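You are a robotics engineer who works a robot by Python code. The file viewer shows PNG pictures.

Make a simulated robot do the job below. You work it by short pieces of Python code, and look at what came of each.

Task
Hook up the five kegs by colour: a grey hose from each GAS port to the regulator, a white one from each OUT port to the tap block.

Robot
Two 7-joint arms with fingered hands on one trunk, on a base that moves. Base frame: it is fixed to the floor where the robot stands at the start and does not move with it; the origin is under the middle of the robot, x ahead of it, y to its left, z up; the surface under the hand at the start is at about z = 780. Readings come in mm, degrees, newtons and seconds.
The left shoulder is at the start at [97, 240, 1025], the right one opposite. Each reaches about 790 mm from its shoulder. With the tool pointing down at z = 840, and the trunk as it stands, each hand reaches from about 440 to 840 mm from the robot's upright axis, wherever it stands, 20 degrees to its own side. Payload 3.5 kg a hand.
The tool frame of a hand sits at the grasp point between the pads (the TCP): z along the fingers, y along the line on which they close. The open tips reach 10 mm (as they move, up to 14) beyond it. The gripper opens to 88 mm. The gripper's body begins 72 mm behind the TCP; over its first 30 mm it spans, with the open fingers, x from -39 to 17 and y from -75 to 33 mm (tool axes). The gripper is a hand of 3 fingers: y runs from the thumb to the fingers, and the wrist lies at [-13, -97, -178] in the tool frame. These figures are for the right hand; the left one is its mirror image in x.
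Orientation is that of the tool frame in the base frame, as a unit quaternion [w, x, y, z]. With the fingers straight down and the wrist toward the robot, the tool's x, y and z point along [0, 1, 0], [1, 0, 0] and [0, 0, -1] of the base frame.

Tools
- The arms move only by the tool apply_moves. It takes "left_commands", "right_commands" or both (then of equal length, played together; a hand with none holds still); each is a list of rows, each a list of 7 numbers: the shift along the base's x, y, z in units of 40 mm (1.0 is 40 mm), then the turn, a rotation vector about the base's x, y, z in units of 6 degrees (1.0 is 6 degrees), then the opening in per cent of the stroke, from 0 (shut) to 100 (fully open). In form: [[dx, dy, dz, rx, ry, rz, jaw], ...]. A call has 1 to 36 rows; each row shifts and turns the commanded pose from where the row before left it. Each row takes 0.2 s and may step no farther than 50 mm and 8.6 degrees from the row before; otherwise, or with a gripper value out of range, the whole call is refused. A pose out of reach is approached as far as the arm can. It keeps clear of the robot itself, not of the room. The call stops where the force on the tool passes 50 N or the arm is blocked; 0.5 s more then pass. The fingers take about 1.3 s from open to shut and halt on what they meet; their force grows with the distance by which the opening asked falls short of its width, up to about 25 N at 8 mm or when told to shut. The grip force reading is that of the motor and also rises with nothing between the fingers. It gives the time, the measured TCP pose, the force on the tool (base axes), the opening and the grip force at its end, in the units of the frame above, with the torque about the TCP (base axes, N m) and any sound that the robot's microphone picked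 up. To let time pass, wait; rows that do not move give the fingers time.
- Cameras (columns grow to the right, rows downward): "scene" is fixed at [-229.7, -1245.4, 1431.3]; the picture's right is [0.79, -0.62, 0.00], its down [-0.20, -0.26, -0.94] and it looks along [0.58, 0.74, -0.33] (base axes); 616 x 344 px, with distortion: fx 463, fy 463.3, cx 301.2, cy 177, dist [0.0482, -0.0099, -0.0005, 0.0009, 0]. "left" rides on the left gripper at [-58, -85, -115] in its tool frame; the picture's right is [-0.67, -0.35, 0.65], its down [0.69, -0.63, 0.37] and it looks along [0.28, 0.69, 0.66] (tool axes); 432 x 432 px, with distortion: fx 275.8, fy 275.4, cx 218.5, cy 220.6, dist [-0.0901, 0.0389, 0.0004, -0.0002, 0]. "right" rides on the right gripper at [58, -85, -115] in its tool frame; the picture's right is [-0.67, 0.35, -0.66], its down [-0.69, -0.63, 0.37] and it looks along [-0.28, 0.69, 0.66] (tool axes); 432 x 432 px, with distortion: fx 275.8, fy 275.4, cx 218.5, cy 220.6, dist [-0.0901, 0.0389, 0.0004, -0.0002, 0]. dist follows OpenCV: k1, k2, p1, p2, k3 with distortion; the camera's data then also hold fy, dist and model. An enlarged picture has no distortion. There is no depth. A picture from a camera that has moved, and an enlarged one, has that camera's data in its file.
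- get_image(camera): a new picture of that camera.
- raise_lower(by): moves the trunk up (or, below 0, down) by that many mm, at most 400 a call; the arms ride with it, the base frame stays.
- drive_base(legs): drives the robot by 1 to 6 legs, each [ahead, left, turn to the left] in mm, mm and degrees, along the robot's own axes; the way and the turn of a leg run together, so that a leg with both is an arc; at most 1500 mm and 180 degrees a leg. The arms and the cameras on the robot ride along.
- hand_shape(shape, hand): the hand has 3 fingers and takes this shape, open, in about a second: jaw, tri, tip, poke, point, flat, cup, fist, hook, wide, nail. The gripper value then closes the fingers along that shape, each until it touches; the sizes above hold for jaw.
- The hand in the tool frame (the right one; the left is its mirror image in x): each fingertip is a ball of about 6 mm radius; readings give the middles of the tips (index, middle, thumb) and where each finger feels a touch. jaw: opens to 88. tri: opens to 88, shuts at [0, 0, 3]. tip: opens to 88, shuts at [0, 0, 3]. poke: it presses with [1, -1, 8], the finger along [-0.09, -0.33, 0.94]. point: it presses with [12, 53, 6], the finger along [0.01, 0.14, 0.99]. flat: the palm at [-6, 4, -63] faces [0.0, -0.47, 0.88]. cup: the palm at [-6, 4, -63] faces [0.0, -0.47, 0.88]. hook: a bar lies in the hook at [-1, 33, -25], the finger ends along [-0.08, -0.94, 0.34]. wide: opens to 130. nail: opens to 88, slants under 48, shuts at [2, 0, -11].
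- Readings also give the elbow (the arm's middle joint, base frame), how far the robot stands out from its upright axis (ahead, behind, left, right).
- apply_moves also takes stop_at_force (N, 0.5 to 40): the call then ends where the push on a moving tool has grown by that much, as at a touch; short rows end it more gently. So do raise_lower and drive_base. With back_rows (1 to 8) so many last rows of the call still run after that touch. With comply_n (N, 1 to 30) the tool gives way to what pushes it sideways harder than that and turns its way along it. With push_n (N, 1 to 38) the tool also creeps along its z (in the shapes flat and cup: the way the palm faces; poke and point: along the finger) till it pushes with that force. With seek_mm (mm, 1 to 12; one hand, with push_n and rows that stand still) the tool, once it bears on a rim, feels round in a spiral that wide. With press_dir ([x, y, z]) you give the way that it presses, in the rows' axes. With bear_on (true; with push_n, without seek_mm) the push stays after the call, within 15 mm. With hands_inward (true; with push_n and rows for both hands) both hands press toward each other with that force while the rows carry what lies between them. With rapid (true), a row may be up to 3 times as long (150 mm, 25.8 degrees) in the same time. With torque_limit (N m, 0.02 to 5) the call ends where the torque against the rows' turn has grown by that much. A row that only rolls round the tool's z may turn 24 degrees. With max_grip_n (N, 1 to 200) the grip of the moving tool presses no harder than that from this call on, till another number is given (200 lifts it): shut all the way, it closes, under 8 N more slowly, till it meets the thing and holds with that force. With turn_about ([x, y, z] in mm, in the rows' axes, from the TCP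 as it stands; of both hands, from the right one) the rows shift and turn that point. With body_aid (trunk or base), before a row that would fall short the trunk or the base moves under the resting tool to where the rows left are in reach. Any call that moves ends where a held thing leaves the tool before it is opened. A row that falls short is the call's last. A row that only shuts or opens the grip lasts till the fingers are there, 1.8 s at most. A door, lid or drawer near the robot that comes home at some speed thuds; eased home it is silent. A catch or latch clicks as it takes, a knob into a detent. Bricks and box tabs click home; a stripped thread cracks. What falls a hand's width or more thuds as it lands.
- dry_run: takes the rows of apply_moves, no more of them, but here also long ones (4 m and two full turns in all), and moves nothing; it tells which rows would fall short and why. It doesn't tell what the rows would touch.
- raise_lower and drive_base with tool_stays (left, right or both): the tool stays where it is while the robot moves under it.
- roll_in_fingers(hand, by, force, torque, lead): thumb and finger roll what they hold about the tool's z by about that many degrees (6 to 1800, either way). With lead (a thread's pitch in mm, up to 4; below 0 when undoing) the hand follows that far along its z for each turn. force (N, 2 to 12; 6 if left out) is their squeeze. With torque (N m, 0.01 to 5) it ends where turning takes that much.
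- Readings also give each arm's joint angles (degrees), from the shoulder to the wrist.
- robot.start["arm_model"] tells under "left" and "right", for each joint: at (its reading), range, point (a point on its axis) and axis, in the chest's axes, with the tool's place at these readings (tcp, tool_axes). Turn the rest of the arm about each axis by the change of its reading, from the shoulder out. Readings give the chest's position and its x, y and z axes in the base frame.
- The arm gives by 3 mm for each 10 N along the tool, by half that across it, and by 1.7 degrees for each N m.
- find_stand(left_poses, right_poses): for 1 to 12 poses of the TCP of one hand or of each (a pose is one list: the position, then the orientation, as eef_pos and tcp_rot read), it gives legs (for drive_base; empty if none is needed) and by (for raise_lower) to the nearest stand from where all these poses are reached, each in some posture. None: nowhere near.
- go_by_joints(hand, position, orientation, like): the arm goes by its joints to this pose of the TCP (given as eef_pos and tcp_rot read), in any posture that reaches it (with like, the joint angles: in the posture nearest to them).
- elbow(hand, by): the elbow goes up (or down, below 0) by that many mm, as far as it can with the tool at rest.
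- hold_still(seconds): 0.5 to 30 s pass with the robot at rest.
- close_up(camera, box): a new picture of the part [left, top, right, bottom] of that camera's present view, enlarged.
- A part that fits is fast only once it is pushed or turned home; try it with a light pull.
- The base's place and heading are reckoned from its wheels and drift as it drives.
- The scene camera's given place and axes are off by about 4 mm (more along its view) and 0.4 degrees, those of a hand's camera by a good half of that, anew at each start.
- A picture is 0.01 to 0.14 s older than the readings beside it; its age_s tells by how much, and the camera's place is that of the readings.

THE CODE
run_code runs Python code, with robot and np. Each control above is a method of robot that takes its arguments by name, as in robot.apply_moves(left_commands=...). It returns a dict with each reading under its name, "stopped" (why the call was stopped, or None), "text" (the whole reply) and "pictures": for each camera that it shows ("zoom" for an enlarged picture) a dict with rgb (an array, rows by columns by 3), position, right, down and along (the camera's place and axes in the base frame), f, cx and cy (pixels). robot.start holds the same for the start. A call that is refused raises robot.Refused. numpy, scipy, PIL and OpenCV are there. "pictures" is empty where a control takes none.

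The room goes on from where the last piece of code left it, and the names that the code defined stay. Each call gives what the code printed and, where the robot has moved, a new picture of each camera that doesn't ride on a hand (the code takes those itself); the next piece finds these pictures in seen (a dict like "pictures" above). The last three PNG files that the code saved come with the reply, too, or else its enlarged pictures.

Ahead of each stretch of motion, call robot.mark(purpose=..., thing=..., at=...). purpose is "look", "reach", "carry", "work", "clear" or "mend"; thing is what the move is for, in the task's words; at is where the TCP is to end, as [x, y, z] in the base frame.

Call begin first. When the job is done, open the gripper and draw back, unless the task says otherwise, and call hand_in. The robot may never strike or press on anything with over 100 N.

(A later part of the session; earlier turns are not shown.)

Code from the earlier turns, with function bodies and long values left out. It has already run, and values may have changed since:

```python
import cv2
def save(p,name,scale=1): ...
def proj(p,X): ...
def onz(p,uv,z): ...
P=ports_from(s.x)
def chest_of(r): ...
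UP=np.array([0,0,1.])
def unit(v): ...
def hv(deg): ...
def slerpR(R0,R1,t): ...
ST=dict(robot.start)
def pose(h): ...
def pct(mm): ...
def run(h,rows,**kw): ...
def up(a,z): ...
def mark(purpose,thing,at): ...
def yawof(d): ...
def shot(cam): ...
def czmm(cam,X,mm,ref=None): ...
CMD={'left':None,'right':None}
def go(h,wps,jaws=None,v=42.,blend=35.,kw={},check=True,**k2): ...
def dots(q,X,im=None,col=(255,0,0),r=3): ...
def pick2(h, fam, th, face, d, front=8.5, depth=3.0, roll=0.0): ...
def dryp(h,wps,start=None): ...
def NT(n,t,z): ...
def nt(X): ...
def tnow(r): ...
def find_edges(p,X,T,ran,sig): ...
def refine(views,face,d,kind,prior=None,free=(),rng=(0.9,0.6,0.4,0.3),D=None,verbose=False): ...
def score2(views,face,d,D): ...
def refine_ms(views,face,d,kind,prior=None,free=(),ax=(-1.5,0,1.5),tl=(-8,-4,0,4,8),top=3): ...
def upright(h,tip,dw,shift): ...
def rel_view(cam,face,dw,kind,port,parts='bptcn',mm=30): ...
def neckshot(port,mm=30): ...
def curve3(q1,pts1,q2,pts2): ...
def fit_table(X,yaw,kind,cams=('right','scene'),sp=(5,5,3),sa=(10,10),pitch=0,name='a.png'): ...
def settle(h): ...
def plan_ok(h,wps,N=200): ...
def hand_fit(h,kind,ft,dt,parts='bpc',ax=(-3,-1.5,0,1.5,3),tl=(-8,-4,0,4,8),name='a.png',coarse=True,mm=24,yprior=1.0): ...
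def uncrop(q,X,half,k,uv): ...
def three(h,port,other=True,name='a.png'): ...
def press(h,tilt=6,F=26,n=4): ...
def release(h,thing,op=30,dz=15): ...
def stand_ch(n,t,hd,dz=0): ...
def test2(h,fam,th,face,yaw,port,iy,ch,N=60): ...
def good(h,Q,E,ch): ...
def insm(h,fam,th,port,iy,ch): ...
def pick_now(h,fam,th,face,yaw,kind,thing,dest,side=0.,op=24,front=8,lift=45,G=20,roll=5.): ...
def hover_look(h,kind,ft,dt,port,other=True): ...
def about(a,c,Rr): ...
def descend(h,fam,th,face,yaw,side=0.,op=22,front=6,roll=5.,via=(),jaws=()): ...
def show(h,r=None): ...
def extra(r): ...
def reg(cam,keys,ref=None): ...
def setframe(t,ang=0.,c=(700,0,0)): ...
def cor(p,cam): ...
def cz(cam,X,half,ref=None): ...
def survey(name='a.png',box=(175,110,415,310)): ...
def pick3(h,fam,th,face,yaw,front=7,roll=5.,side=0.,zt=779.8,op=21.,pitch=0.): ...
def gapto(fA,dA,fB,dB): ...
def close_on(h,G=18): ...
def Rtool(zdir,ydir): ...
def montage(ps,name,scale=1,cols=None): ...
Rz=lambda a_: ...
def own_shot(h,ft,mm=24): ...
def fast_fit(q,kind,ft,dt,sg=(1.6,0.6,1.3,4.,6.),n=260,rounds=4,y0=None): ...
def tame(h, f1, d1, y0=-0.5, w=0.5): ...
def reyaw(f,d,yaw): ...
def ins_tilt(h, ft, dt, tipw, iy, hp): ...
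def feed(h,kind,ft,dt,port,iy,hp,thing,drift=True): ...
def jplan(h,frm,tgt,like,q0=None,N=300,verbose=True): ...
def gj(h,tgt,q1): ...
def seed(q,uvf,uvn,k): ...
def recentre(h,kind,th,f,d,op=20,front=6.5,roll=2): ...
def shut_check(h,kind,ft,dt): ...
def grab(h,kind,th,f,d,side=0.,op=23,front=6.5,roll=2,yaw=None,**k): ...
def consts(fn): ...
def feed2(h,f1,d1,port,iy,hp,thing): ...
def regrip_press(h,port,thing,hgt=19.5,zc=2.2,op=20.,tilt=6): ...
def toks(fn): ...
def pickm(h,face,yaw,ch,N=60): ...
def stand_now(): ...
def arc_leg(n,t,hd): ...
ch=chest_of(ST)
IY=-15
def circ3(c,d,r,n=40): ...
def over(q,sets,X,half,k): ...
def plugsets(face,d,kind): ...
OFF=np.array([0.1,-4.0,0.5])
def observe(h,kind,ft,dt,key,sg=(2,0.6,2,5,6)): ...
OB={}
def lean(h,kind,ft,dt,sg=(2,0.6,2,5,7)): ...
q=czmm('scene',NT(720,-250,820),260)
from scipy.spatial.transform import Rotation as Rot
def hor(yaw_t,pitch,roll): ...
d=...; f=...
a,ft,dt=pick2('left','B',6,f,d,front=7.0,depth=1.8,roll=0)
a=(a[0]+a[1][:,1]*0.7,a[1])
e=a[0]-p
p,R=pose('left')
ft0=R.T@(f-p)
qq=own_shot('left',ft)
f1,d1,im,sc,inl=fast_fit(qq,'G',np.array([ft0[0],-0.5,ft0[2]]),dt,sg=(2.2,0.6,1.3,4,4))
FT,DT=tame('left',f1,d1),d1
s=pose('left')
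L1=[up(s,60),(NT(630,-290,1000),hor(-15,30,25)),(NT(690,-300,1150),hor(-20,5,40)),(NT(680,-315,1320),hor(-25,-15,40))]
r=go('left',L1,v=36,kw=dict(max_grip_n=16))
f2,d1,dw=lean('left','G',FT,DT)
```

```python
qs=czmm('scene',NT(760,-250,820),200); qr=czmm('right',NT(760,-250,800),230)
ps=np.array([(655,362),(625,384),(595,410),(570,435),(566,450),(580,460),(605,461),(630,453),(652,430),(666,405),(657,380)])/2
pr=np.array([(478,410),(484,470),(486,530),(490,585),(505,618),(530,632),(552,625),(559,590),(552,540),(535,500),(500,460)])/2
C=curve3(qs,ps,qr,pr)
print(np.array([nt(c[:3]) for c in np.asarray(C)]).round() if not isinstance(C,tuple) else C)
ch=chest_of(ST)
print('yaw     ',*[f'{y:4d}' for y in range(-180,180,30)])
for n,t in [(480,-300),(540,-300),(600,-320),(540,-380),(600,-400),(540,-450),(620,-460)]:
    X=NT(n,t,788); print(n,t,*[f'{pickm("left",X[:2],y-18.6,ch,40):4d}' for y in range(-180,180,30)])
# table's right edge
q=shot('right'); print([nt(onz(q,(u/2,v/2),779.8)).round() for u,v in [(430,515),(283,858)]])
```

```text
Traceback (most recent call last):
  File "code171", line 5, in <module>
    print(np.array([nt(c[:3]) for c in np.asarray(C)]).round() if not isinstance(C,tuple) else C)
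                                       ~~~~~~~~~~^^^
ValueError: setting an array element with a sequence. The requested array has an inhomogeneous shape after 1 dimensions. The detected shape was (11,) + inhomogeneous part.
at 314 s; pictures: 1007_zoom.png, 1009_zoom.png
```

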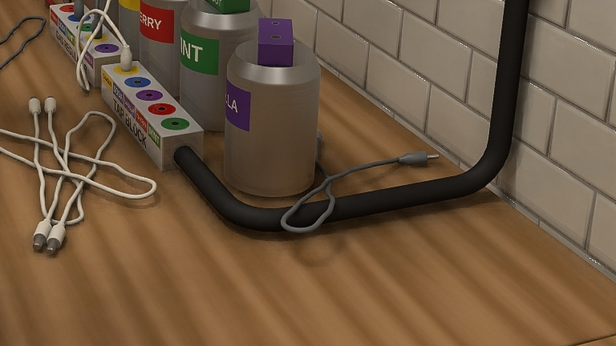

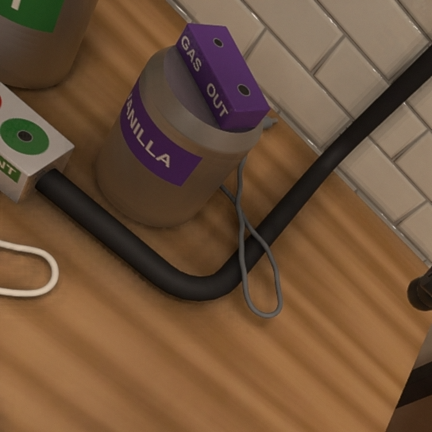

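```python
for c in C: print(c)
ch=chest_of(ST)
print('yaw     ',*[f'{y:4d}' for y in range(-180,180,30)])
for n,t in [(480,-300),(540,-300),(600,-320),(540,-380),(600,-400),(540,-450),(620,-460)]:
    X=NT(n,t,788); print(n,t,*[f'{pickm("left",X[:2],y-18.6,ch,40):4d}' for y in range(-180,180,30)])
q=shot('right'); print([nt(onz(q,(u/2,v/2),779.8)).round() for u,v in [(430,515),(283,858)]])
for uv in [(530,632),(490,585),(559,590)]:
    for z in (825,840): print(uv,nt(onz(qr,np.array(uv)/2,z)).round(), (proj(qs,onz(qr,np.array(uv)/2,z)[None])[0]*2).round())
```

```text
[array([ 776., -257.,  814.])]
[array([ 745., -279.,  817.]), array([ 718., -325.,  846.])]
[array([ 715., -300.,  817.]), array([ 688., -347.,  847.])]
[array([ 689., -320.,  817.]), array([ 673., -350.,  837.])]
[array([ 678., -336.,  819.]), array([ 678., -337.,  820.])]
[array([ 690., -331.,  808.]), array([ 681., -347.,  819.])]
[array([ 713., -317.,  795.]), array([ 691., -356.,  822.])]
[array([ 736., -304.,  788.]), array([ 707., -352.,  821.])]
[array([ 758., -288.,  789.]), array([ 729., -337.,  822.])]
[array([ 778., -270.,  793.]), array([ 776., -272.,  793.]), array([ 755., -308.,  817.])]
[array([ 775., -263.,  806.]), array([ 760., -284.,  818.])]
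yaw      -180 -150 -120  -90  -60  -30    0   30   60   90  120  150
480 -300   35   23   15   16   24   33   34   37   39   46   61   50
540 -300   48   36   27   26   30   32   36   32   29   37   54   65
600 -320   55   54   43   42   31   36   33   -1   -1   -1   -1   46
540 -380   51   45   38   37   32   33   25   -1   -1   -1   35   52
600 -400   52   59   54   49   37   27   -1   -1   -1   -1   -1   -1
540 -450   47   54   50   38   30   19   -1   -1   -1   -1   -1   37
620 -460   28   46   46   38   25   -1   -1   -1   -1   -1   -1   -1
[array([ 757., -559.,  780.]), array([ 347., -561.,  780.])]
(530, 632) [ 678. -350.  825.] [577. 454.]
(530, 632) [ 667. -347.  840.] [558. 430.]
(490, 585) [ 684. -319.  825.] [561. 423.]
(490, 585) [ 673. -317.  840.] [542. 400.]
(559, 590) [ 711. -349.  825.] [633. 442.]
(559, 590) [ 699. -346.  840.] [613. 418.]
at 314 s; pictures: none, as the robot has not moved
```

```python
def down(yyaw_t,tilt=0,tyaw_t=0):
    y=hv(yyaw_t-18.6); z=-UP; R=np.c_[np.cross(y,z),y,z]
    ax=np.cross(hv(tyaw_t-18.6),UP)
    return Rot.from_rotvec(ax*np.radians(tilt)).as_matrix()@R
Rg=down(-70,12,20); print(Rg[:,2], nt(Rg[:,2]))
H=NT(699,-354,821)
g=(H+Rg[:,2]*7,Rg); pre=(H-Rg[:,2]*40,Rg)
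s=pose('left')
w1=[(NT(660,-330,1020),slerpR(s[1],Rg,0.55)),pre]
w2=[(NT(690,-370,900),Rg),(NT(660,-400,1050),hor(-35,40,0)),(NT(610,-420,1160),hor(-40,12,0))]
w3=[(NT(590,-400,1080),hor(-35,25,0)),(NT(520,-240,930),hor(-10,55,0)),(NT(490,-165,815),hor(0,75,0))]
print(dryp('left',w1+[g])); print(dryp('left',w1+[g]+w2)); print(dryp('left',w1+[g]+w2+w3))
```

```text
[ 0.2  0.  -1. ] [ 0.2  0.1 -1. ]
v 42 16 every row is in reach
left fingertips at the last pose, as now bent (base frame): [[547.0, -561.0, 810.0], [561.0, -562.0, 813.0], [552.0, -559.0, 813.0]]
True
v 42 29 every row is in reach
left fingertips at the last pose, as now bent (base frame): [[442.0, -596.0, 1155.0], [442.0, -599.0, 1168.0], [444.0, -594.0, 1161.0]]
True
v 46 36 every row is in reach
left fingertips at the last pose, as now bent (base frame): [[407.0, -314.0, 811.0], [419.0, -321.0, 815.0], [413.0, -314.0, 815.0]]
True
at 314 s; pictures: scene
```

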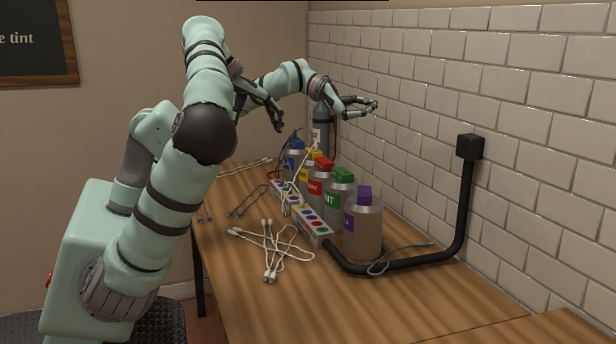

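```python
CMD['left']=None
mark('mend','grey hose for the vanilla keg, by its loop',g[0])
r=go('left',w1,jaws=[pct(20),pct(26)])
ql=czmm('left',H,70); qs=czmm('scene',H,70); qr=czmm('right',H,70)
T=np.array([g[0]+Rg@np.array(v) for v in ([-5,19,3],[9,19,3],[0,-19,3])]); T=T+Rg[:,2]*(-10)
montage([dots(bright_q,np.r_[T,[H]]) for bright_q in (ql,qr,qs)],'a.png')
```

```text
t 317.9  l p [539.7, -558.7, 859.0] F [-0.9, -0.5, 0.0] w 25.0 gf 0.0 q [130, 35, -107, 66, 135, -43, -12] ez 1094
   err [-1.6 -0.1 -1.1] ang 0.45 rows 17
at 318 s; pictures: scene, a.png
```

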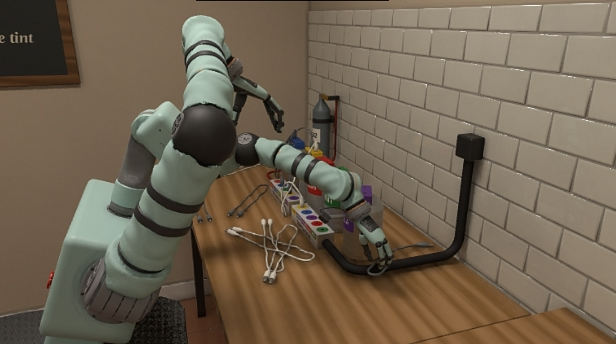

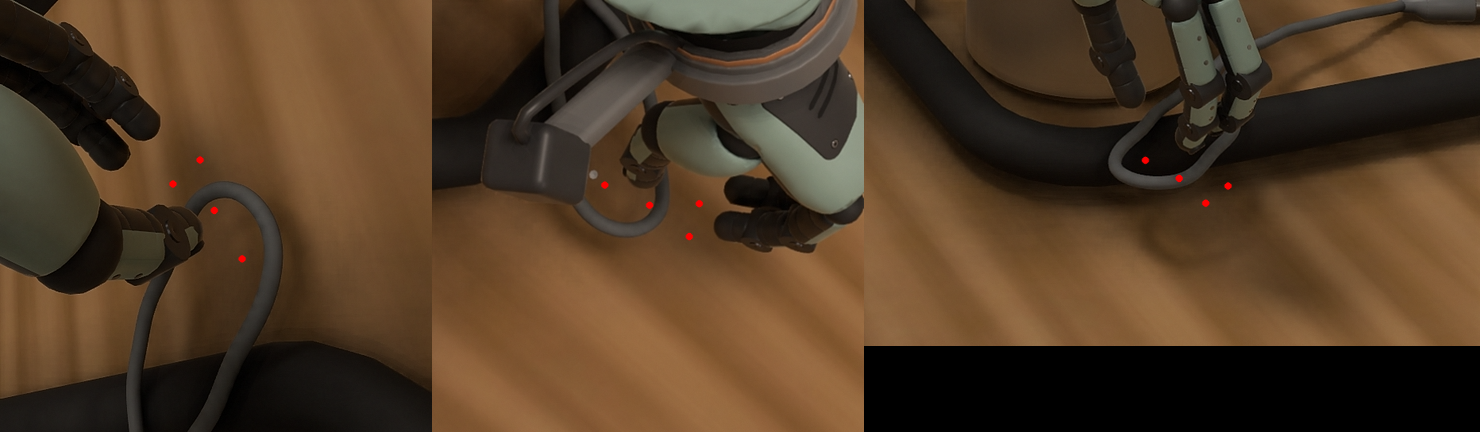

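```python
g=(H+Rg[:,2]*13+Rg[:,1]*4,Rg)
r=go('left',[g],v=22,jaws=[pct(24)])
r=run('left',[[0,0,0,0,0,0,0]],max_grip_n=10)
ql=czmm('left',H,70); qs=czmm('scene',H,70); qr=czmm('right',H,70)
montage([ql,qr,qs],'a.png')
```

```text
t 319.8  l p [551.5, -562.0, 808.7] F [-0.1, -0.3, 0.3] w 25.0 gf 0.1 q [124, 32, -107, 62, 133, -39, -16] ez 1062
   err [-0.9  0.4  0.4] ang 0.45 rows 4
t 321.3  l p [551.4, -562.0, 808.8] F [-0.3, 0.3, -0.3] w 0.0 gf 10.2 q [124, 32, -107, 62, 133, -39, -16] ez 1062
at 321 s; pictures: scene, a.png
```

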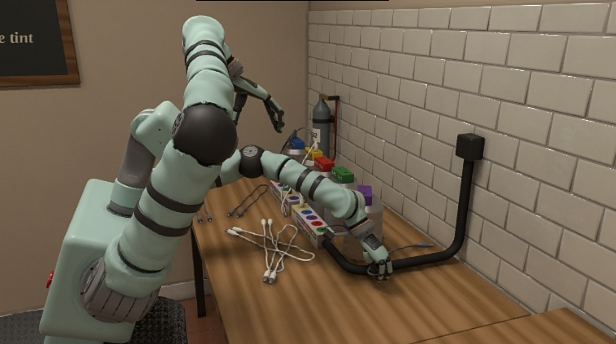

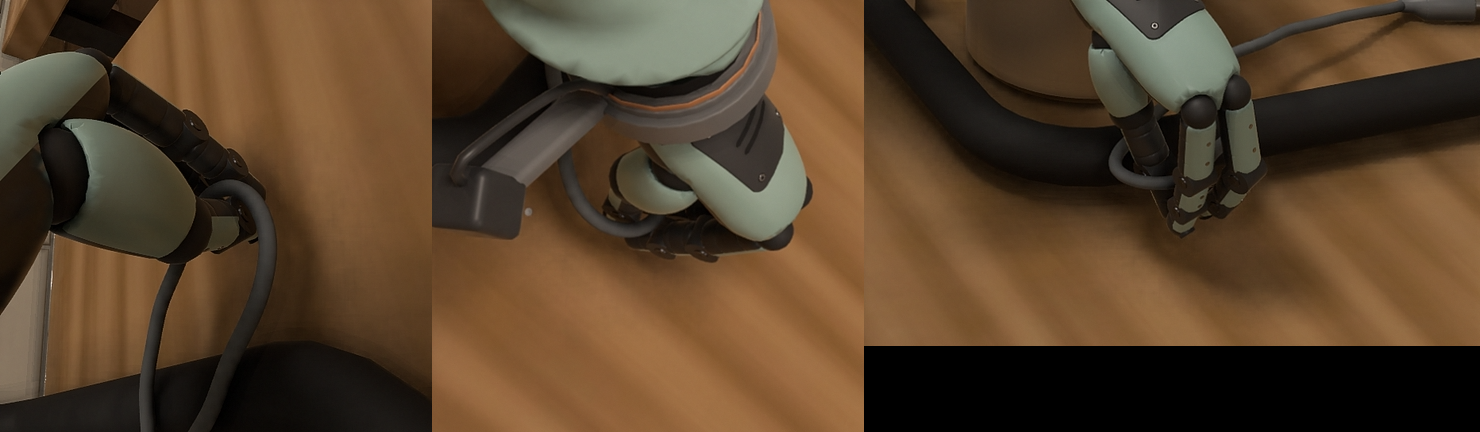

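```python
w2=[(NT(705,-365,900),Rg),(NT(700,-375,1050),hor(-35,45,0)),(NT(670,-390,1170),hor(-40,15,0))]
mark('mend','grey hose for the vanilla keg: lift it out',w2[-1][0])
r=go('left',w2,v=30)
save(czmm('scene',NT(680,-380,960),300),'a.png',2)
```

```text
t 326.8  l p [510.5, -585.2, 1170.0] F [0.1, 0.3, -0.1] w 0.0 gf 10.1 q [118, 40, -45, 64, 132, -60, -89] ez 1072
   err [-0.1 -1.9  0. ] ang 0.34 rows 22
at 327 s; pictures: scene, a.png
```

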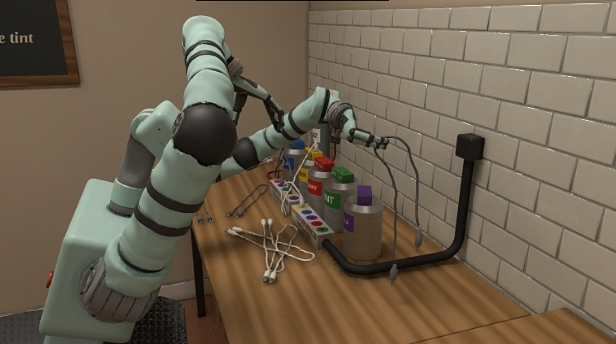

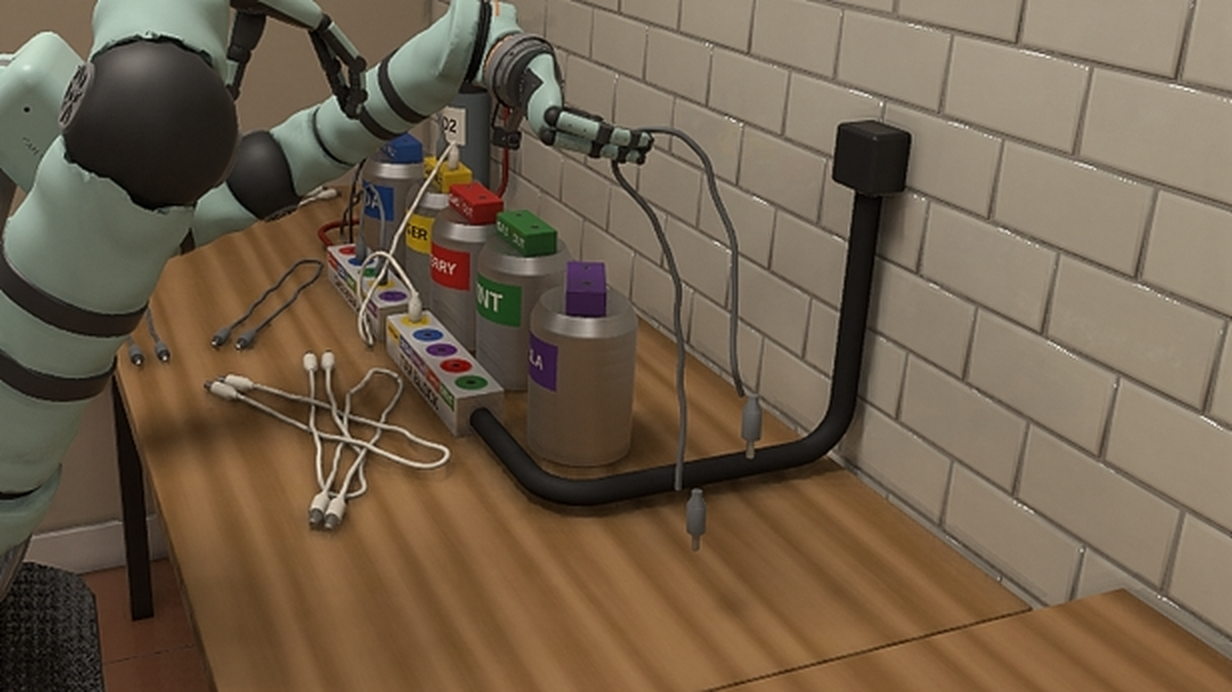

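```python
w3=[(NT(570,-445,1125),hor(-50,12,0)),(NT(530,-335,1030),hor(-35,30,0)),(NT(500,-230,920),hor(-15,55,0)),(NT(478,-150,822),hor(0,78,0))]
mark('mend','grey hose for the vanilla keg: lay it on the table',w3[-1][0])
r=go('left',w3,v=30)
save(czmm('scene',NT(560,-330,820),260),'a.png',2); save(shot('right'),'b.png',2)
```

```text
t 333.4  l p [405.4, -294.2, 824.2] F [-1.1, -0.2, 0.4] w 0.0 gf 10.4 q [100, 90, -78, 130, 118, -48, -20] ez 1050
   err [0.2 0.4 2.2] ang 0.55 rows 22
at 333 s; pictures: scene, a.png, b.png
```

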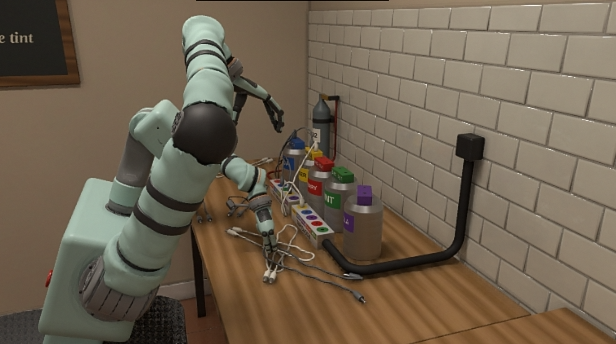

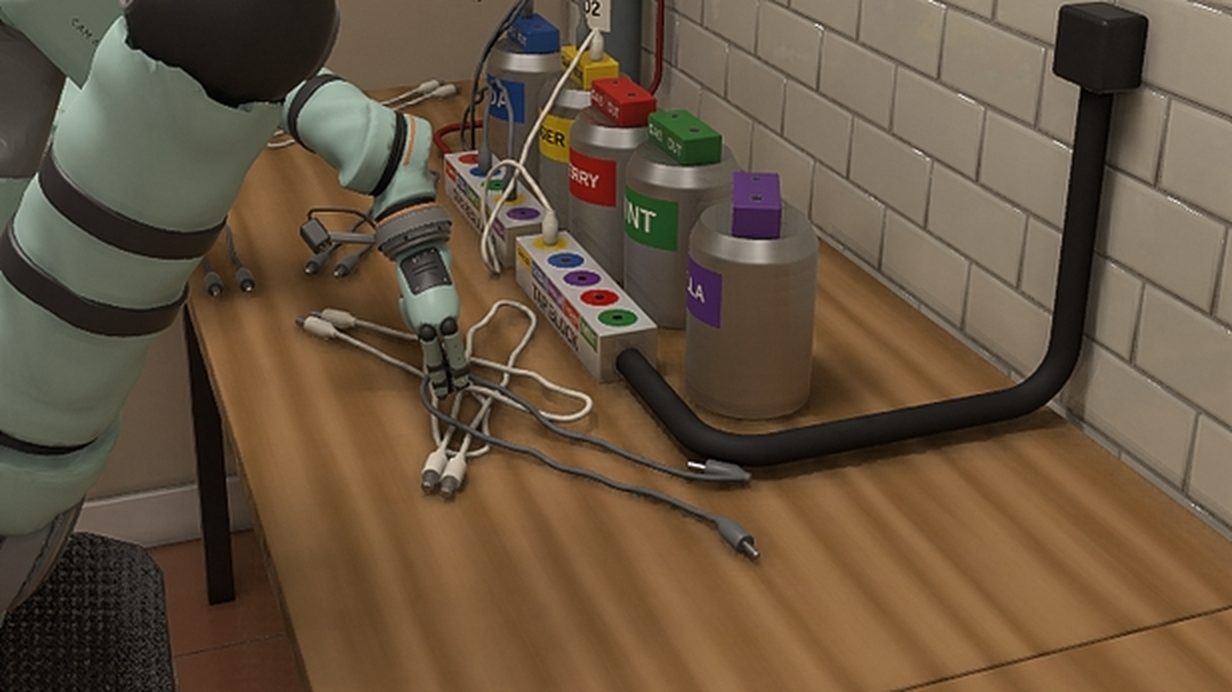

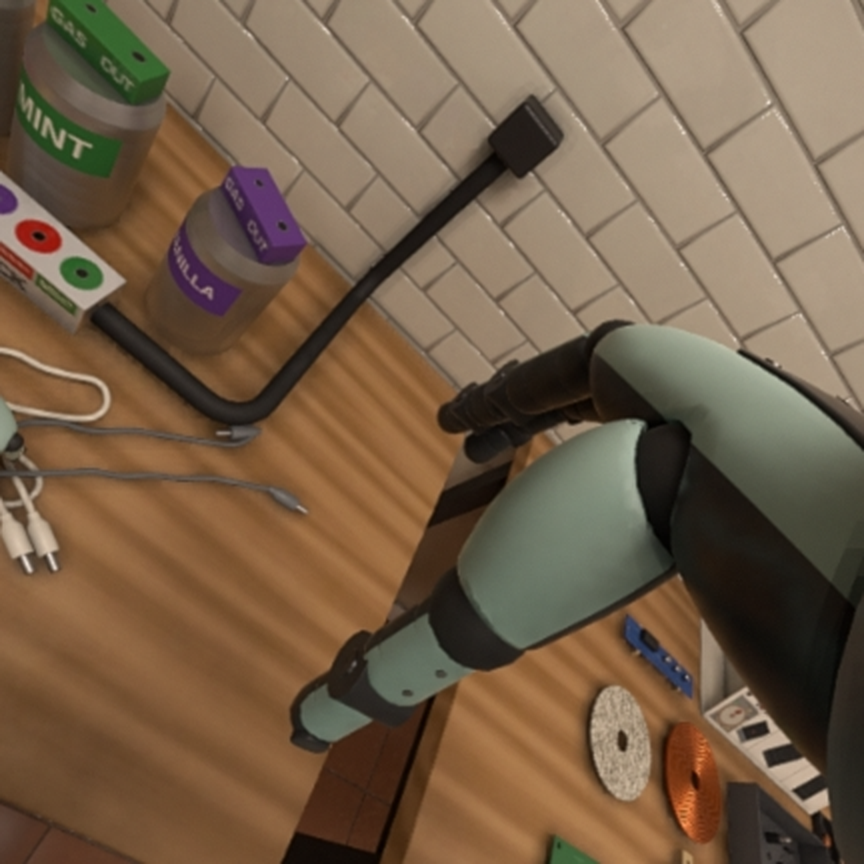

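```python
w4=[(NT(430,-128,822),hor(0,95,0)),(NT(385,-112,818),hor(0,110,0))]
print(dryp('left',w4))
mark('mend','grey hose for the vanilla keg: lay it on the table',w4[-1][0])
r=go('left',w4,v=25)
save(czmm('scene',NT(520,-280,800),200),'a.png',2); save(czmm('right',NT(520,-280,790),200),'b.png',2)
```

```text
v 42 5 every row is in reach
left fingertips at the last pose, as now bent (base frame): [[322.0, -228.0, 817.0], [336.0, -230.0, 812.0], [329.0, -229.0, 816.0]]
True
t 335.5  l p [329.9, -230.7, 817.5] F [0.8, 0.3, 0.9] w 0.0 gf 10.4 q [96, 95, -79, 129, 154, -67, -23] ez 1050
   err [ 0.7 -1.8 -0.5] ang 0.28 rows 9
at 336 s; pictures: scene, a.png, b.png
```

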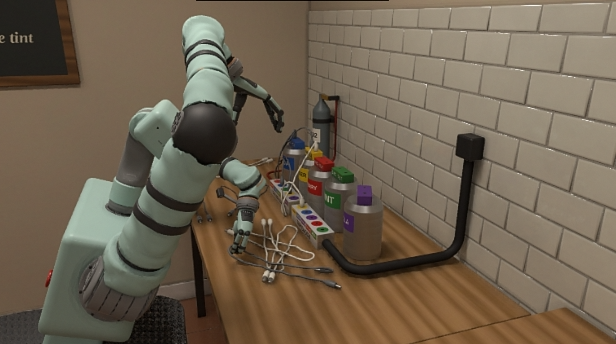

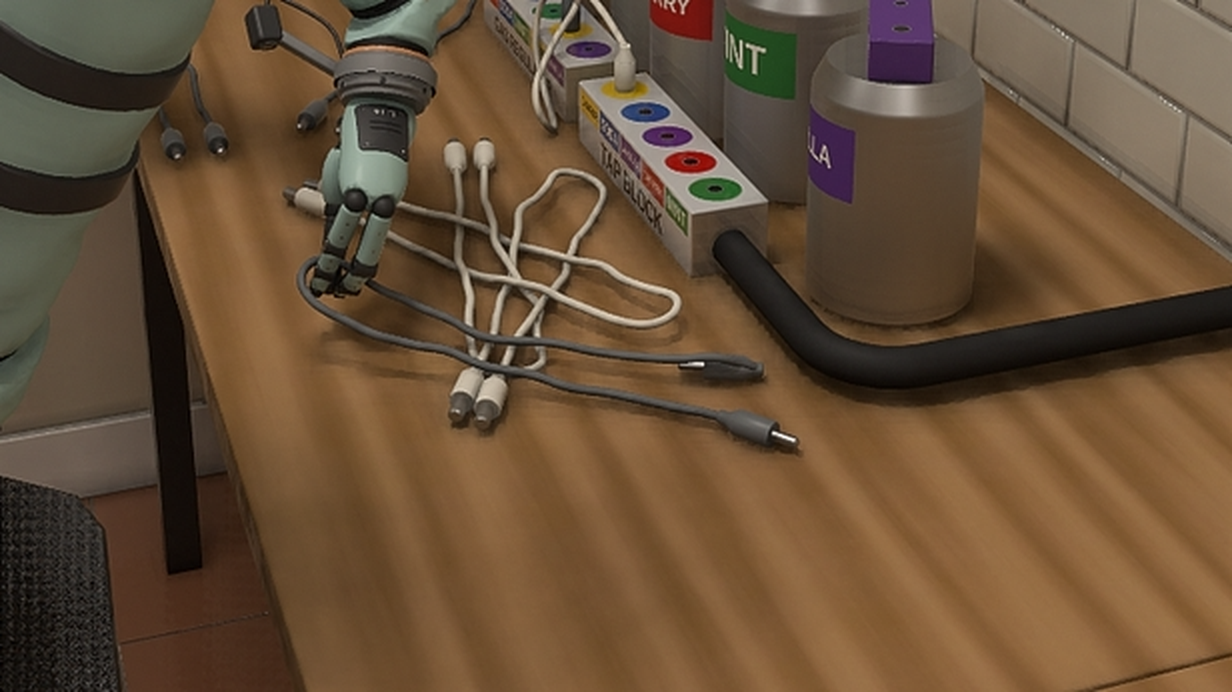

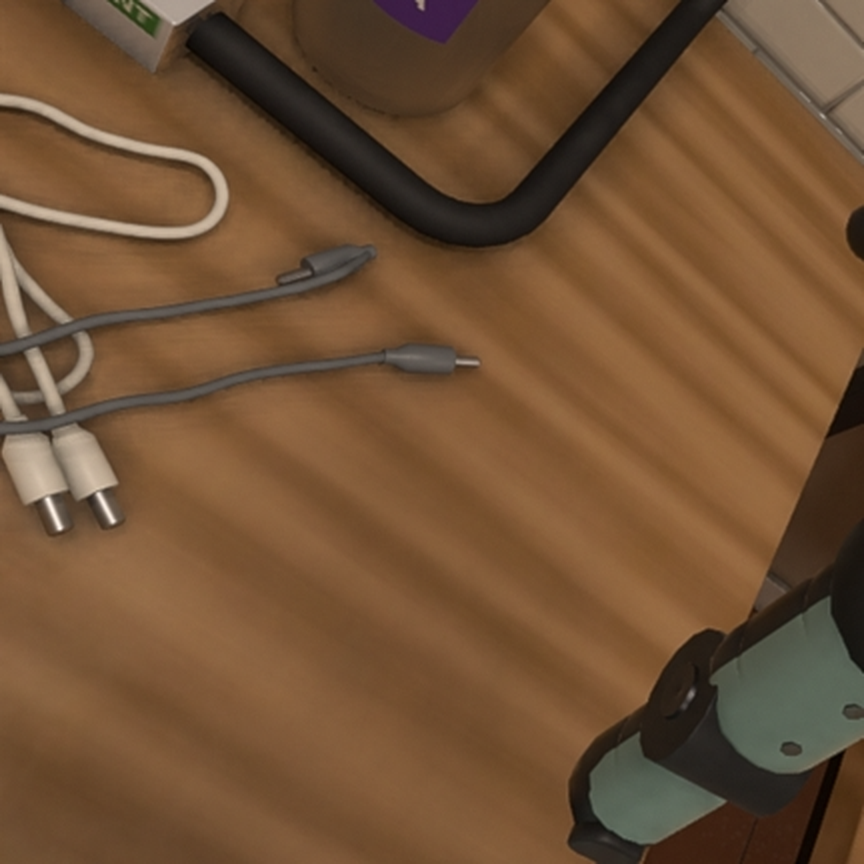

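```python
qr=czmm('right',NT(520,-280,790),200)
sd=seed(qr,(455,361),(388,357),2); print(sd)
f,d,_=fit_table(sd[0],sd[1],'G',cams=('right','scene'))
a,ft,dt=pick3('left','B',4,f,yawof(d),front=6.5,roll=2,op=23)
s=pose('left'); pre=up(a,45)
port=P['Gvanilla']+OFF
b,tau=ins_tilt('left',ft,dt,port+[0,0,8],IY,0)
wps=[(s[0]-s[1][:,2]*45,s[1]),(NT(490,-250,890),slerpR(s[1],a[1],0.55)),pre]
w2=[a,up(a,40),(NT(560,-290,900),slerpR(a[1],b[1],0.5)),(NT(650,-200,1020),b[1]),b]
print(dryp('left',wps+[a])); print(dryp('left',wps+w2))
pth=plan_ok('left',wps+w2)
print(test2('left','B',4,f,yawof(d),'Gvanilla',IY,chest_of(ST)))
```

```text
(array([ 464.6, -497.6,  788. ]), -71.34009763002406)
plug [ 463.8 -494.6  788.7] nt [ 597.3 -320.8  788.7] yaw -71.4 pitch -0.1 sc 0.52
v 42 19 every row is in reach
left fingertips at the last pose, as now bent (base frame): [[462.0, -489.0, 787.0], [455.0, -476.0, 787.0], [459.0, -483.0, 789.0]]
True
v 46 36 every row is in reach
left fingertips at the last pose, as now bent (base frame): [[666.0, -389.0, 1003.0], [667.0, -387.0, 1019.0], [665.0, -388.0, 1011.0]]
True
chain 9.99203482159595 [ 140.   69. -126.  100.  -26.  -28.   75.  377.  -24. 1145.]
(np.float64(10.176925861617292), array([[ 140.3,   22.1, -120.7,   91.6,  110.8,  -85.6,  161.8,  346.9, -264.5, 1130.8],
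       [ 141. ,   25.3, -116.5,   92.2,  113. ,  -90.9,  160.8,  350.6, -250.7, 1140.4],
       [ 144.1,   27. , -115.6,   92.1,  116.3,  -92.4,  158.4,  344.5, -243. , 1157.2],
       [ 144.5,   28. , -115.8,   93.7,  110.7,  -95.7,  152.8,  345.2, -238.2, 1160.4],
       [ 144.9,   29.5, -116.3,   96.1,  104. ,  -97.8,  146.7,  347.3, -230.5, 1163.6],
       [ 145.2,   31.7, -117.2,   99. ,   96.1,  -98.5,  140.2,  350.6, -219.8, 1166.9],
       [ 145.5,   34.4, -118.6,  102.2,   87.2,  -97.7,  133. ,  354.3, -206.1, 1170.5],
       [ 146. ,   37.7, -120.4,  105.4,   77.1,  -95.3,  125.3,  358.3, -189.3, 1174.2],
       [ 146.4,   41.5, -122.7,  108.3,   65.9,  -91.2,  116.8,  362.3, -169. , 1177.3],
       [ 147.1,   45.8, -125.6,  110.4,   53.7,  -85.1,  108. ,  364.9, -146.2, 1180.4],
       [ 147.6,   50.5, -128.3,  111.6,   40.5,  -77. ,   98.7,  367. , -120.4, 1181.4],
       [ 147.6,   55.8, -130.2,  111.3,   26.6,  -66.9,   89.1,  368.6,  -92.1, 1179.2],
       [ 147.6,   60.9, -131.7,  109.4,   12. ,  -54.7,   80.9,  368.1,  -65.2, 1175.6],
       [ 147.8,   65. , -133.1,  105.6,   -5. ,  -41.1,   76.6,  366. ,  -43.1, 1171.9],
       [ 145.3,   69.5, -130. ,   99.9,  -26.9,  -26.4,   76.8,  367.4,  -21.8, 1159.9],
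       [ 142.8,   68.7, -130.4,  100.7,  -28.3,  -30.1,   79.1,  373.3,  -25.3, 1152.3],
       [ 140.6,   67.6, -131.5,  101.1,  -29.6,  -33.9,   81.9,  379. ,  -30.6, 1145.3]]))
at 336 s; pictures: scene, a.png
```

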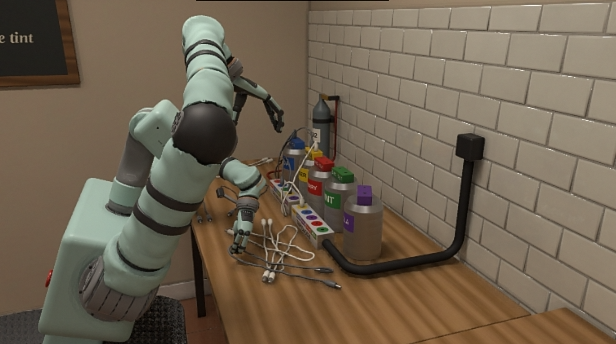

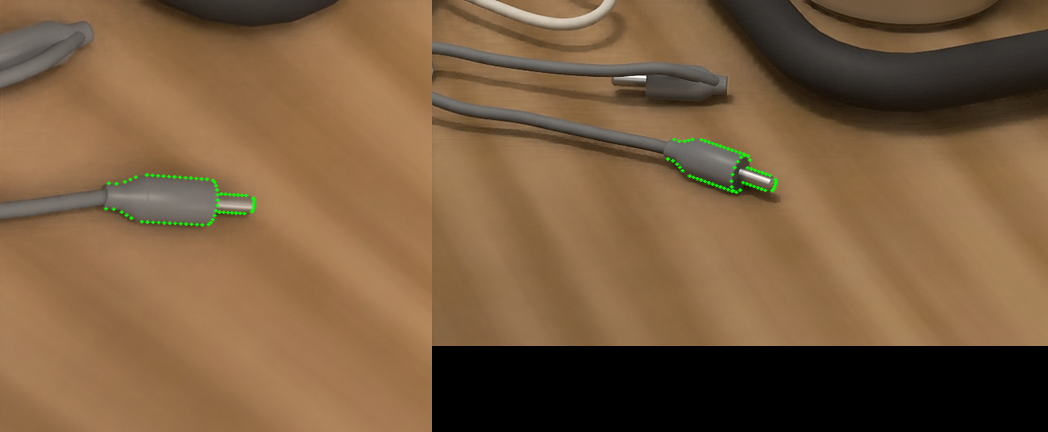

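```python
mark('clear','grey hose loop',s[0]+[0,0,45])
r=run('left',[[0,0,0,0,0,0,pct(20)],[0,0,1/40,0,0,0,pct(38)],[0,0,5/40,0,0,0,pct(38)]]); CMD['left']=None
mark('reach','grey hose plug for the vanilla keg',a[0])
r=go('left',wps,jaws=[pct(38),pct(30),pct(26)])
f,d,_=fit_table(f+[0,-2,-0.7],yawof(d),'G',cams=('left',),sp=(3,3,0.3),sa=(5,1.5))
survey('b.png',box=(200,160,420,330))
```

```text
t 337.6  l p [328.9, -229.8, 823.9] F [0.3, -0.6, 0.3] w 37.3 gf 0.0 q [96, 95, -78, 129, 154, -68, -22] ez 1048
t 342.6  l p [460.0, -482.9, 835.1] F [0.1, 0.0, 0.0] w 27.4 gf 0.0 q [138, 30, -110, 93, 114, -97, 160] ez 1134
   err [-0.6  0.4 -0.8] ang 0.42 rows 20
plug [ 464.  -501.1  788. ] nt [ 599.6 -326.9  788. ] yaw -96.5 pitch 0.2 sc 0.47
at 343 s; pictures: scene, a.png, b.png
```

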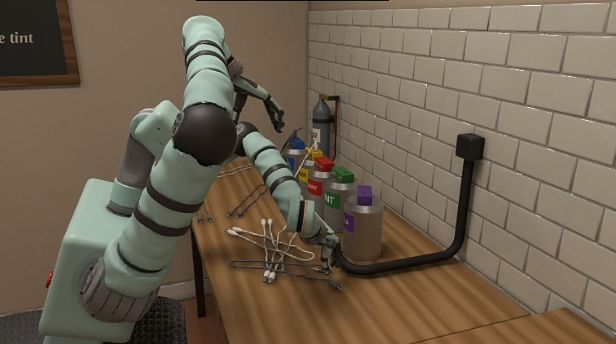

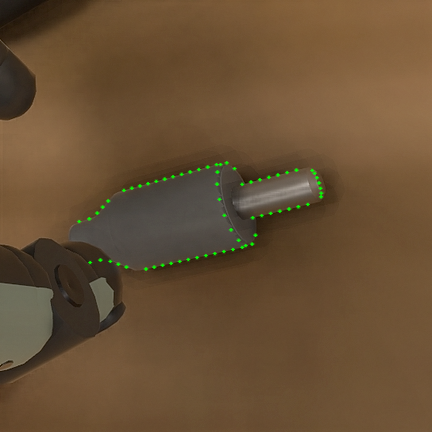

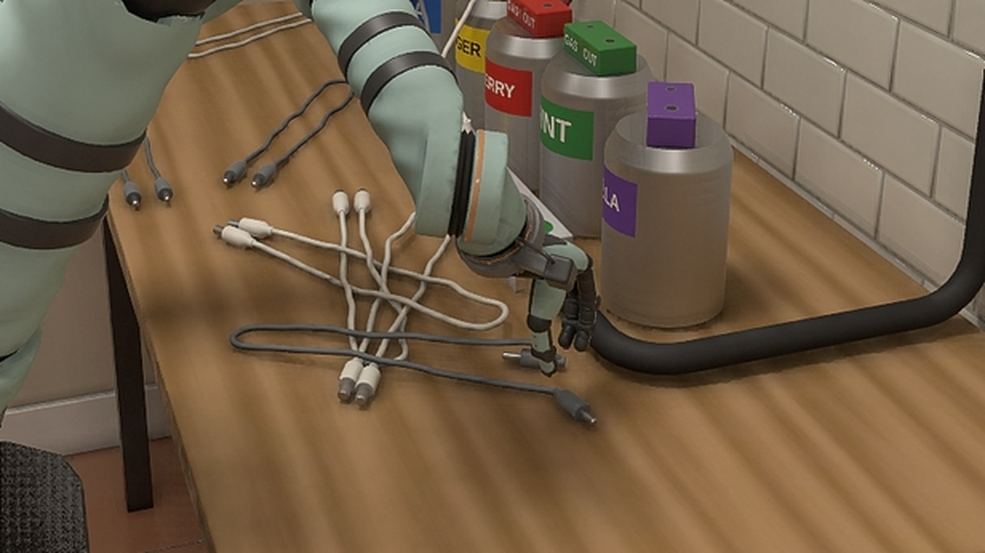

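```python
a,ft,dt=pick3('left','B',3,f,yawof(d),front=6.3,roll=2,op=23)
mark('reach','grey hose plug for the vanilla keg',a[0])
res=grab('left','G',3,f,d,side=0,op=23,front=6.3,roll=2)
print(res)
```

```text
t 344.9  l p [466.7, -488.3, 792.8] F [0.3, 0.3, -0.7] w 23.2 gf 0.0 q [128, 36, -105, 99, 91, -84, 140] ez 1095
   err [0.8 1.5 0.4] ang 0.59 rows 9
t 345.6  l p [466.5, -489.6, 789.7] F [-0.9, 0.3, 2.6] w 23.1 gf 0.1 q [128, 36, -105, 99, 91, -84, 140] ez 1092
   | left_touch: [-, -, [-3.0, -20.4, 10.5]]
   above nominal -1.2 xy [0.6 0.2]
t 346.7  l p [467.0, -490.0, 789.6] F [-0.5, -0.3, 0.4] w 11.1 gf 6.1 q [128, 36, -105, 99, 91, -84, 140] ez 1092
   | left_touch: [[-4.7, 7.0, 2.5], [9.1, 6.6, 2.3], [-0.1, -8.9, 3.7]]
inhand [-13.1  -0.2   3.6] yaw 2.3 pitch 4.3 z0 2.6 y0 -0.8 sc 0.227 [0.75]
grip ok
(array([-13. ,  -0.1,   3.8]), array([-1. ,  0. ,  0.1]), True)
at 347 s; pictures: scene, a.png
```

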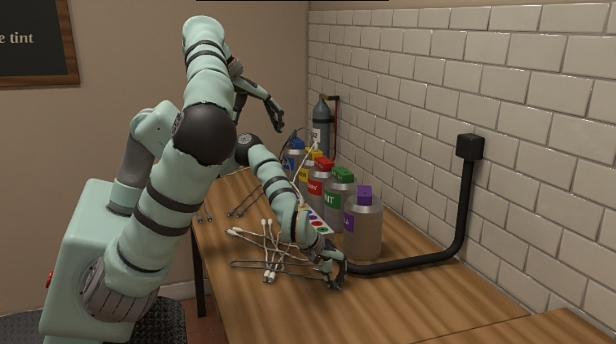

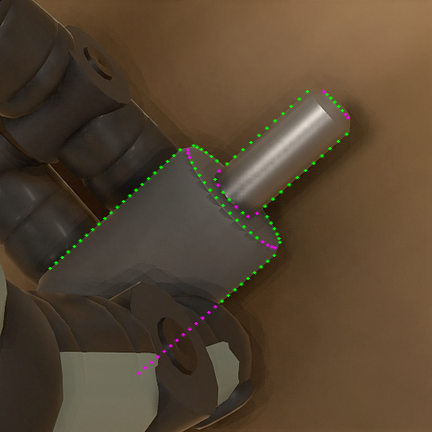

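```python
FT,DT,_=res; IY=-15
port=P['Gvanilla']+OFF
b,tau=ins_tilt('left',FT,DT,port+[0,0,7],IY,0)
s=pose('left')
wps=[up(s,40),(NT(585,-290,905),slerpR(s[1],b[1],0.5)),(NT(650,-205,1025),slerpR(s[1],b[1],0.95)),b]
mark('carry','grey hose plug to vanilla GAS port',b[0])
r=go('left',wps,kw=dict(max_grip_n=15))
f2,d1=observe('left','G',FT,DT,'Gvanilla')
```

```text
t 351.9  l p [663.1, -389.5, 1008.6] F [0.5, 0.3, 0.2] w 9.1 gf 15.0 q [133, 73, -113, 101, -8, -23, 47] ez 1119
   | left_touch: [[-5.1, 7.2, 2.2], [10.8, 7.9, 2.7], [0.6, -7.8, 1.9]]
   err [ 0.1 -1.  -2.3] ang 0.38 rows 21
inhand [-13.3   2.1   2. ] yaw 3.1 pitch 0.6 z0 1.9 y0 1.3 sc 0.214 [0.7]
dir [-0.07, 0.008, -0.998] tip-P [-4.2 -5.2  4.6] pitch 4.6
  tip px [337.0, 470.0] hole px [297.0, 471.0]
  tip px [1049.0, 437.0] hole px [1082.0, 493.0]
at 352 s; pictures: scene, a.png, b.png
```

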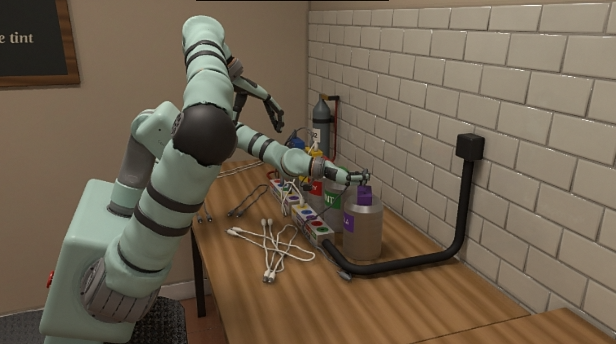

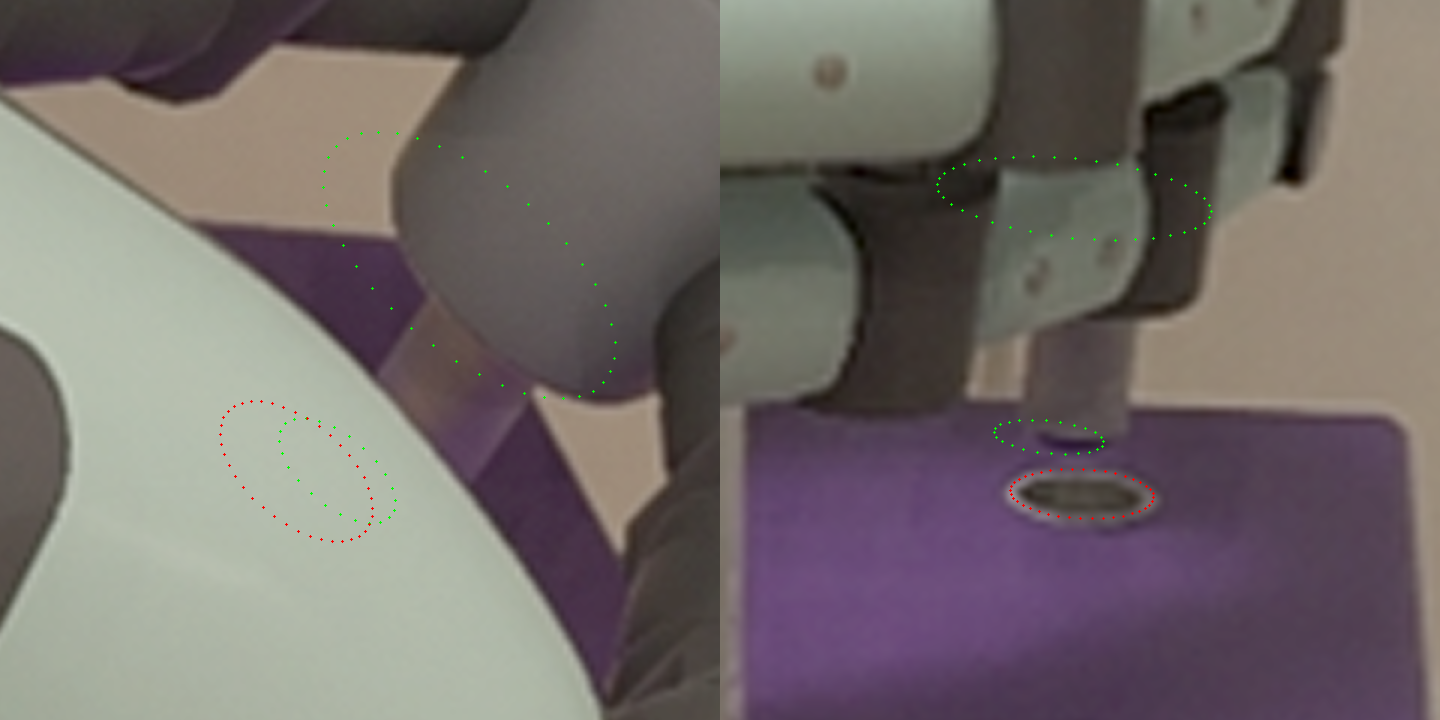

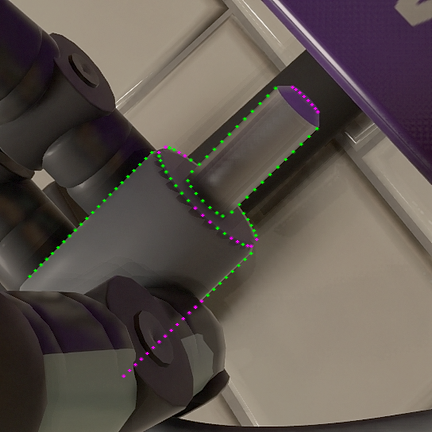

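```python
def ringfit(q,X,r,rng=4.0):
    g=np.asarray(q['rgb']).astype(np.float32).min(-1); g=cv2.GaussianBlur(g,(0,0),0.7)
    ring=proj(q,circ3(X,UP,r+0.85,48)); inn=proj(q,circ3(X,UP,r-0.6,48)); out=proj(q,circ3(X,UP,r+2.2,48))
    ppm=q['f']/np.linalg.norm(X-np.array(q['position'])); best=None
    from scipy.ndimage import map_coordinates as mc
    sh=np.arange(-rng*ppm,rng*ppm,0.4); U,V=np.meshgrid(sh,sh); U=U.ravel()[:,None]; V=V.ravel()[:,None]
    S=lambda p:mc(g,[p[None,:,1]+V,p[None,:,0]+U],order=1,mode='nearest')
    sc=np.clip(np.minimum(S(ring)-S(inn),S(ring)-S(out)),-10,40).mean(1); i=sc.argmax()
    return np.array([U[i,0],V[i,0]]),sc[i]
def solve_rel(dr,ds,zs=1.5):
    A=np.r_[OB['J'][0],OB['J'][1],[[0,0,8/zs]]]; y=np.r_[dr,ds,0]
    x=np.linalg.lstsq(A,y,rcond=None)[0]; print('resid px',(A@x-y).round(1)); return x
hr,sc=ringfit(OB['q'],P['Ovanilla'],4.75); hs,sc2=ringfit(OB['qs'],P['Gvanilla'],3.2); print(hr*6,sc,hs*8,sc2)
x=solve_rel(np.array([56,7])-hr*6,np.array([27,-7])-hs*8); print('resid',x,'tip-hole',OB['tip']+x)
save(OB['q'],'a.png',2)
```

```text
[23.4 30.6] 31.626785 [-3.   3.4] 14.862094
resid px [-3.9  3.2  3.6 -3.3  3.4]
resid [ 2.  -0.8  0.6] tip-hole [-2.4 -2.   4.7]
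at 352 s; pictures: a.png
```

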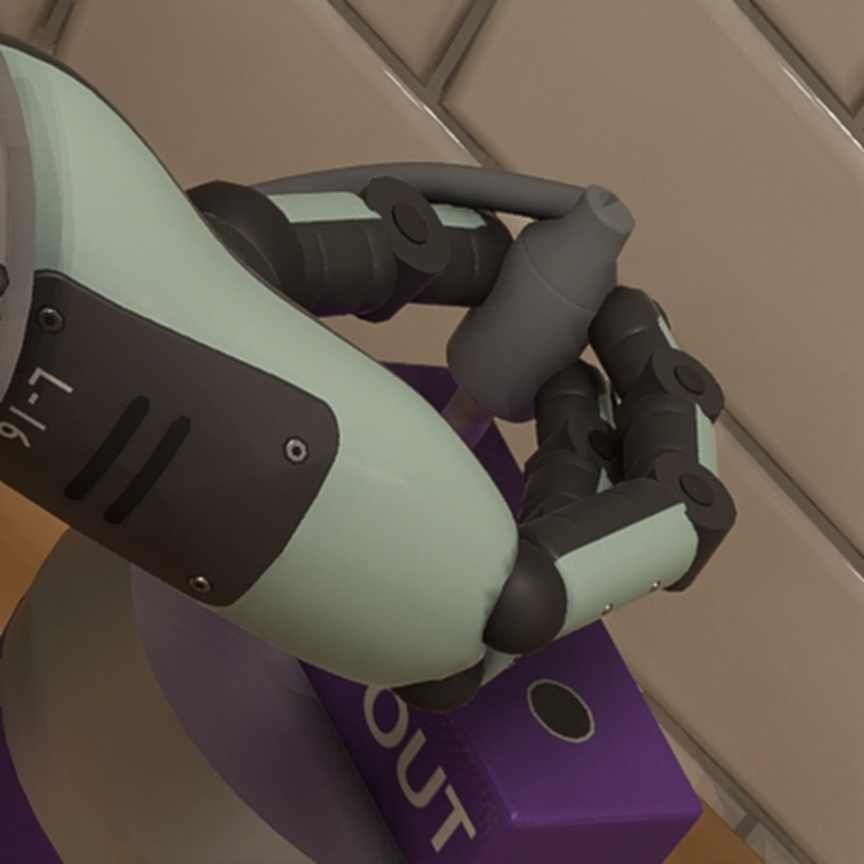

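```python
def nudge(h,f,d,sh,upright_frac=1.0,minpitch=-8):
    p,R=pose(h); tip=R@(f+15.6*d); dw=R@d
    rv=np.cross(dw,-UP); ang=np.arcsin(np.linalg.norm(rv)); rv=unit(rv)*np.degrees(ang)*upright_frac
    ax=unit(np.cross(UP,R[:,2])); pit=np.degrees(np.arcsin(-R[2,2])); dp=rv@ax
    if pit+dp<minpitch: rv=rv+ax*(min(minpitch-pit,0 if dp<0 else dp)-dp)
    n=max(2,int(np.ceil(np.linalg.norm(rv)/4)))
    rows=[[*(np.asarray(sh)/n/40).tolist(),*(rv/n/6).tolist(),0]]*n
    r=run(h,rows,turn_about=tip.tolist()); CMD[h]=None; return r
mark('work','grey hose plug into vanilla GAS port',pose('left')[0]+[2,2,-20])
r=nudge('left',f2,d1,[2.4,2.0,-2.0])
OFF=OFF-np.array([2.0,-0.8,0.6]); print(OFF)
f2,d1=observe('left','G',f2,d1,'Gvanilla')
hr,sc=ringfit(OB['q'],P['Ovanilla'],4.75); hs,sc2=ringfit(OB['qs'],P['Gvanilla'],3.2); print(hr*6,sc,hs*8,sc2)
```

```text
t 353.4  l p [662.9, -385.3, 1008.0] F [0.3, 0.0, -0.9] w 9.1 gf 15.1 q [128, 74, -108, 102, -14, -26, 48] ez 1105
   | left_touch: [[-4.0, 7.3, 2.8], [9.7, 7.6, 3.3], [-0.5, -8.2, 2.0]]
[-1.9 -3.2 -0.1]
inhand [-14.5   1.7   2.6] yaw 3.4 pitch 0.6 z0 2.5 y0 0.9 sc 0.230 [0.7]
dir [0.004, -0.006, -1.0] tip-P [-1.3 -1.4  2.9] pitch 0.3
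  tip px [302.0, 392.0] hole px [299.0, 470.0]
  tip px [1070.0, 423.0] hole px [1082.0, 493.0]
[20.9 30.5] 32.058914 [-3.   3.4] 14.879142
at 353 s; pictures: scene, a.png, b.png
```

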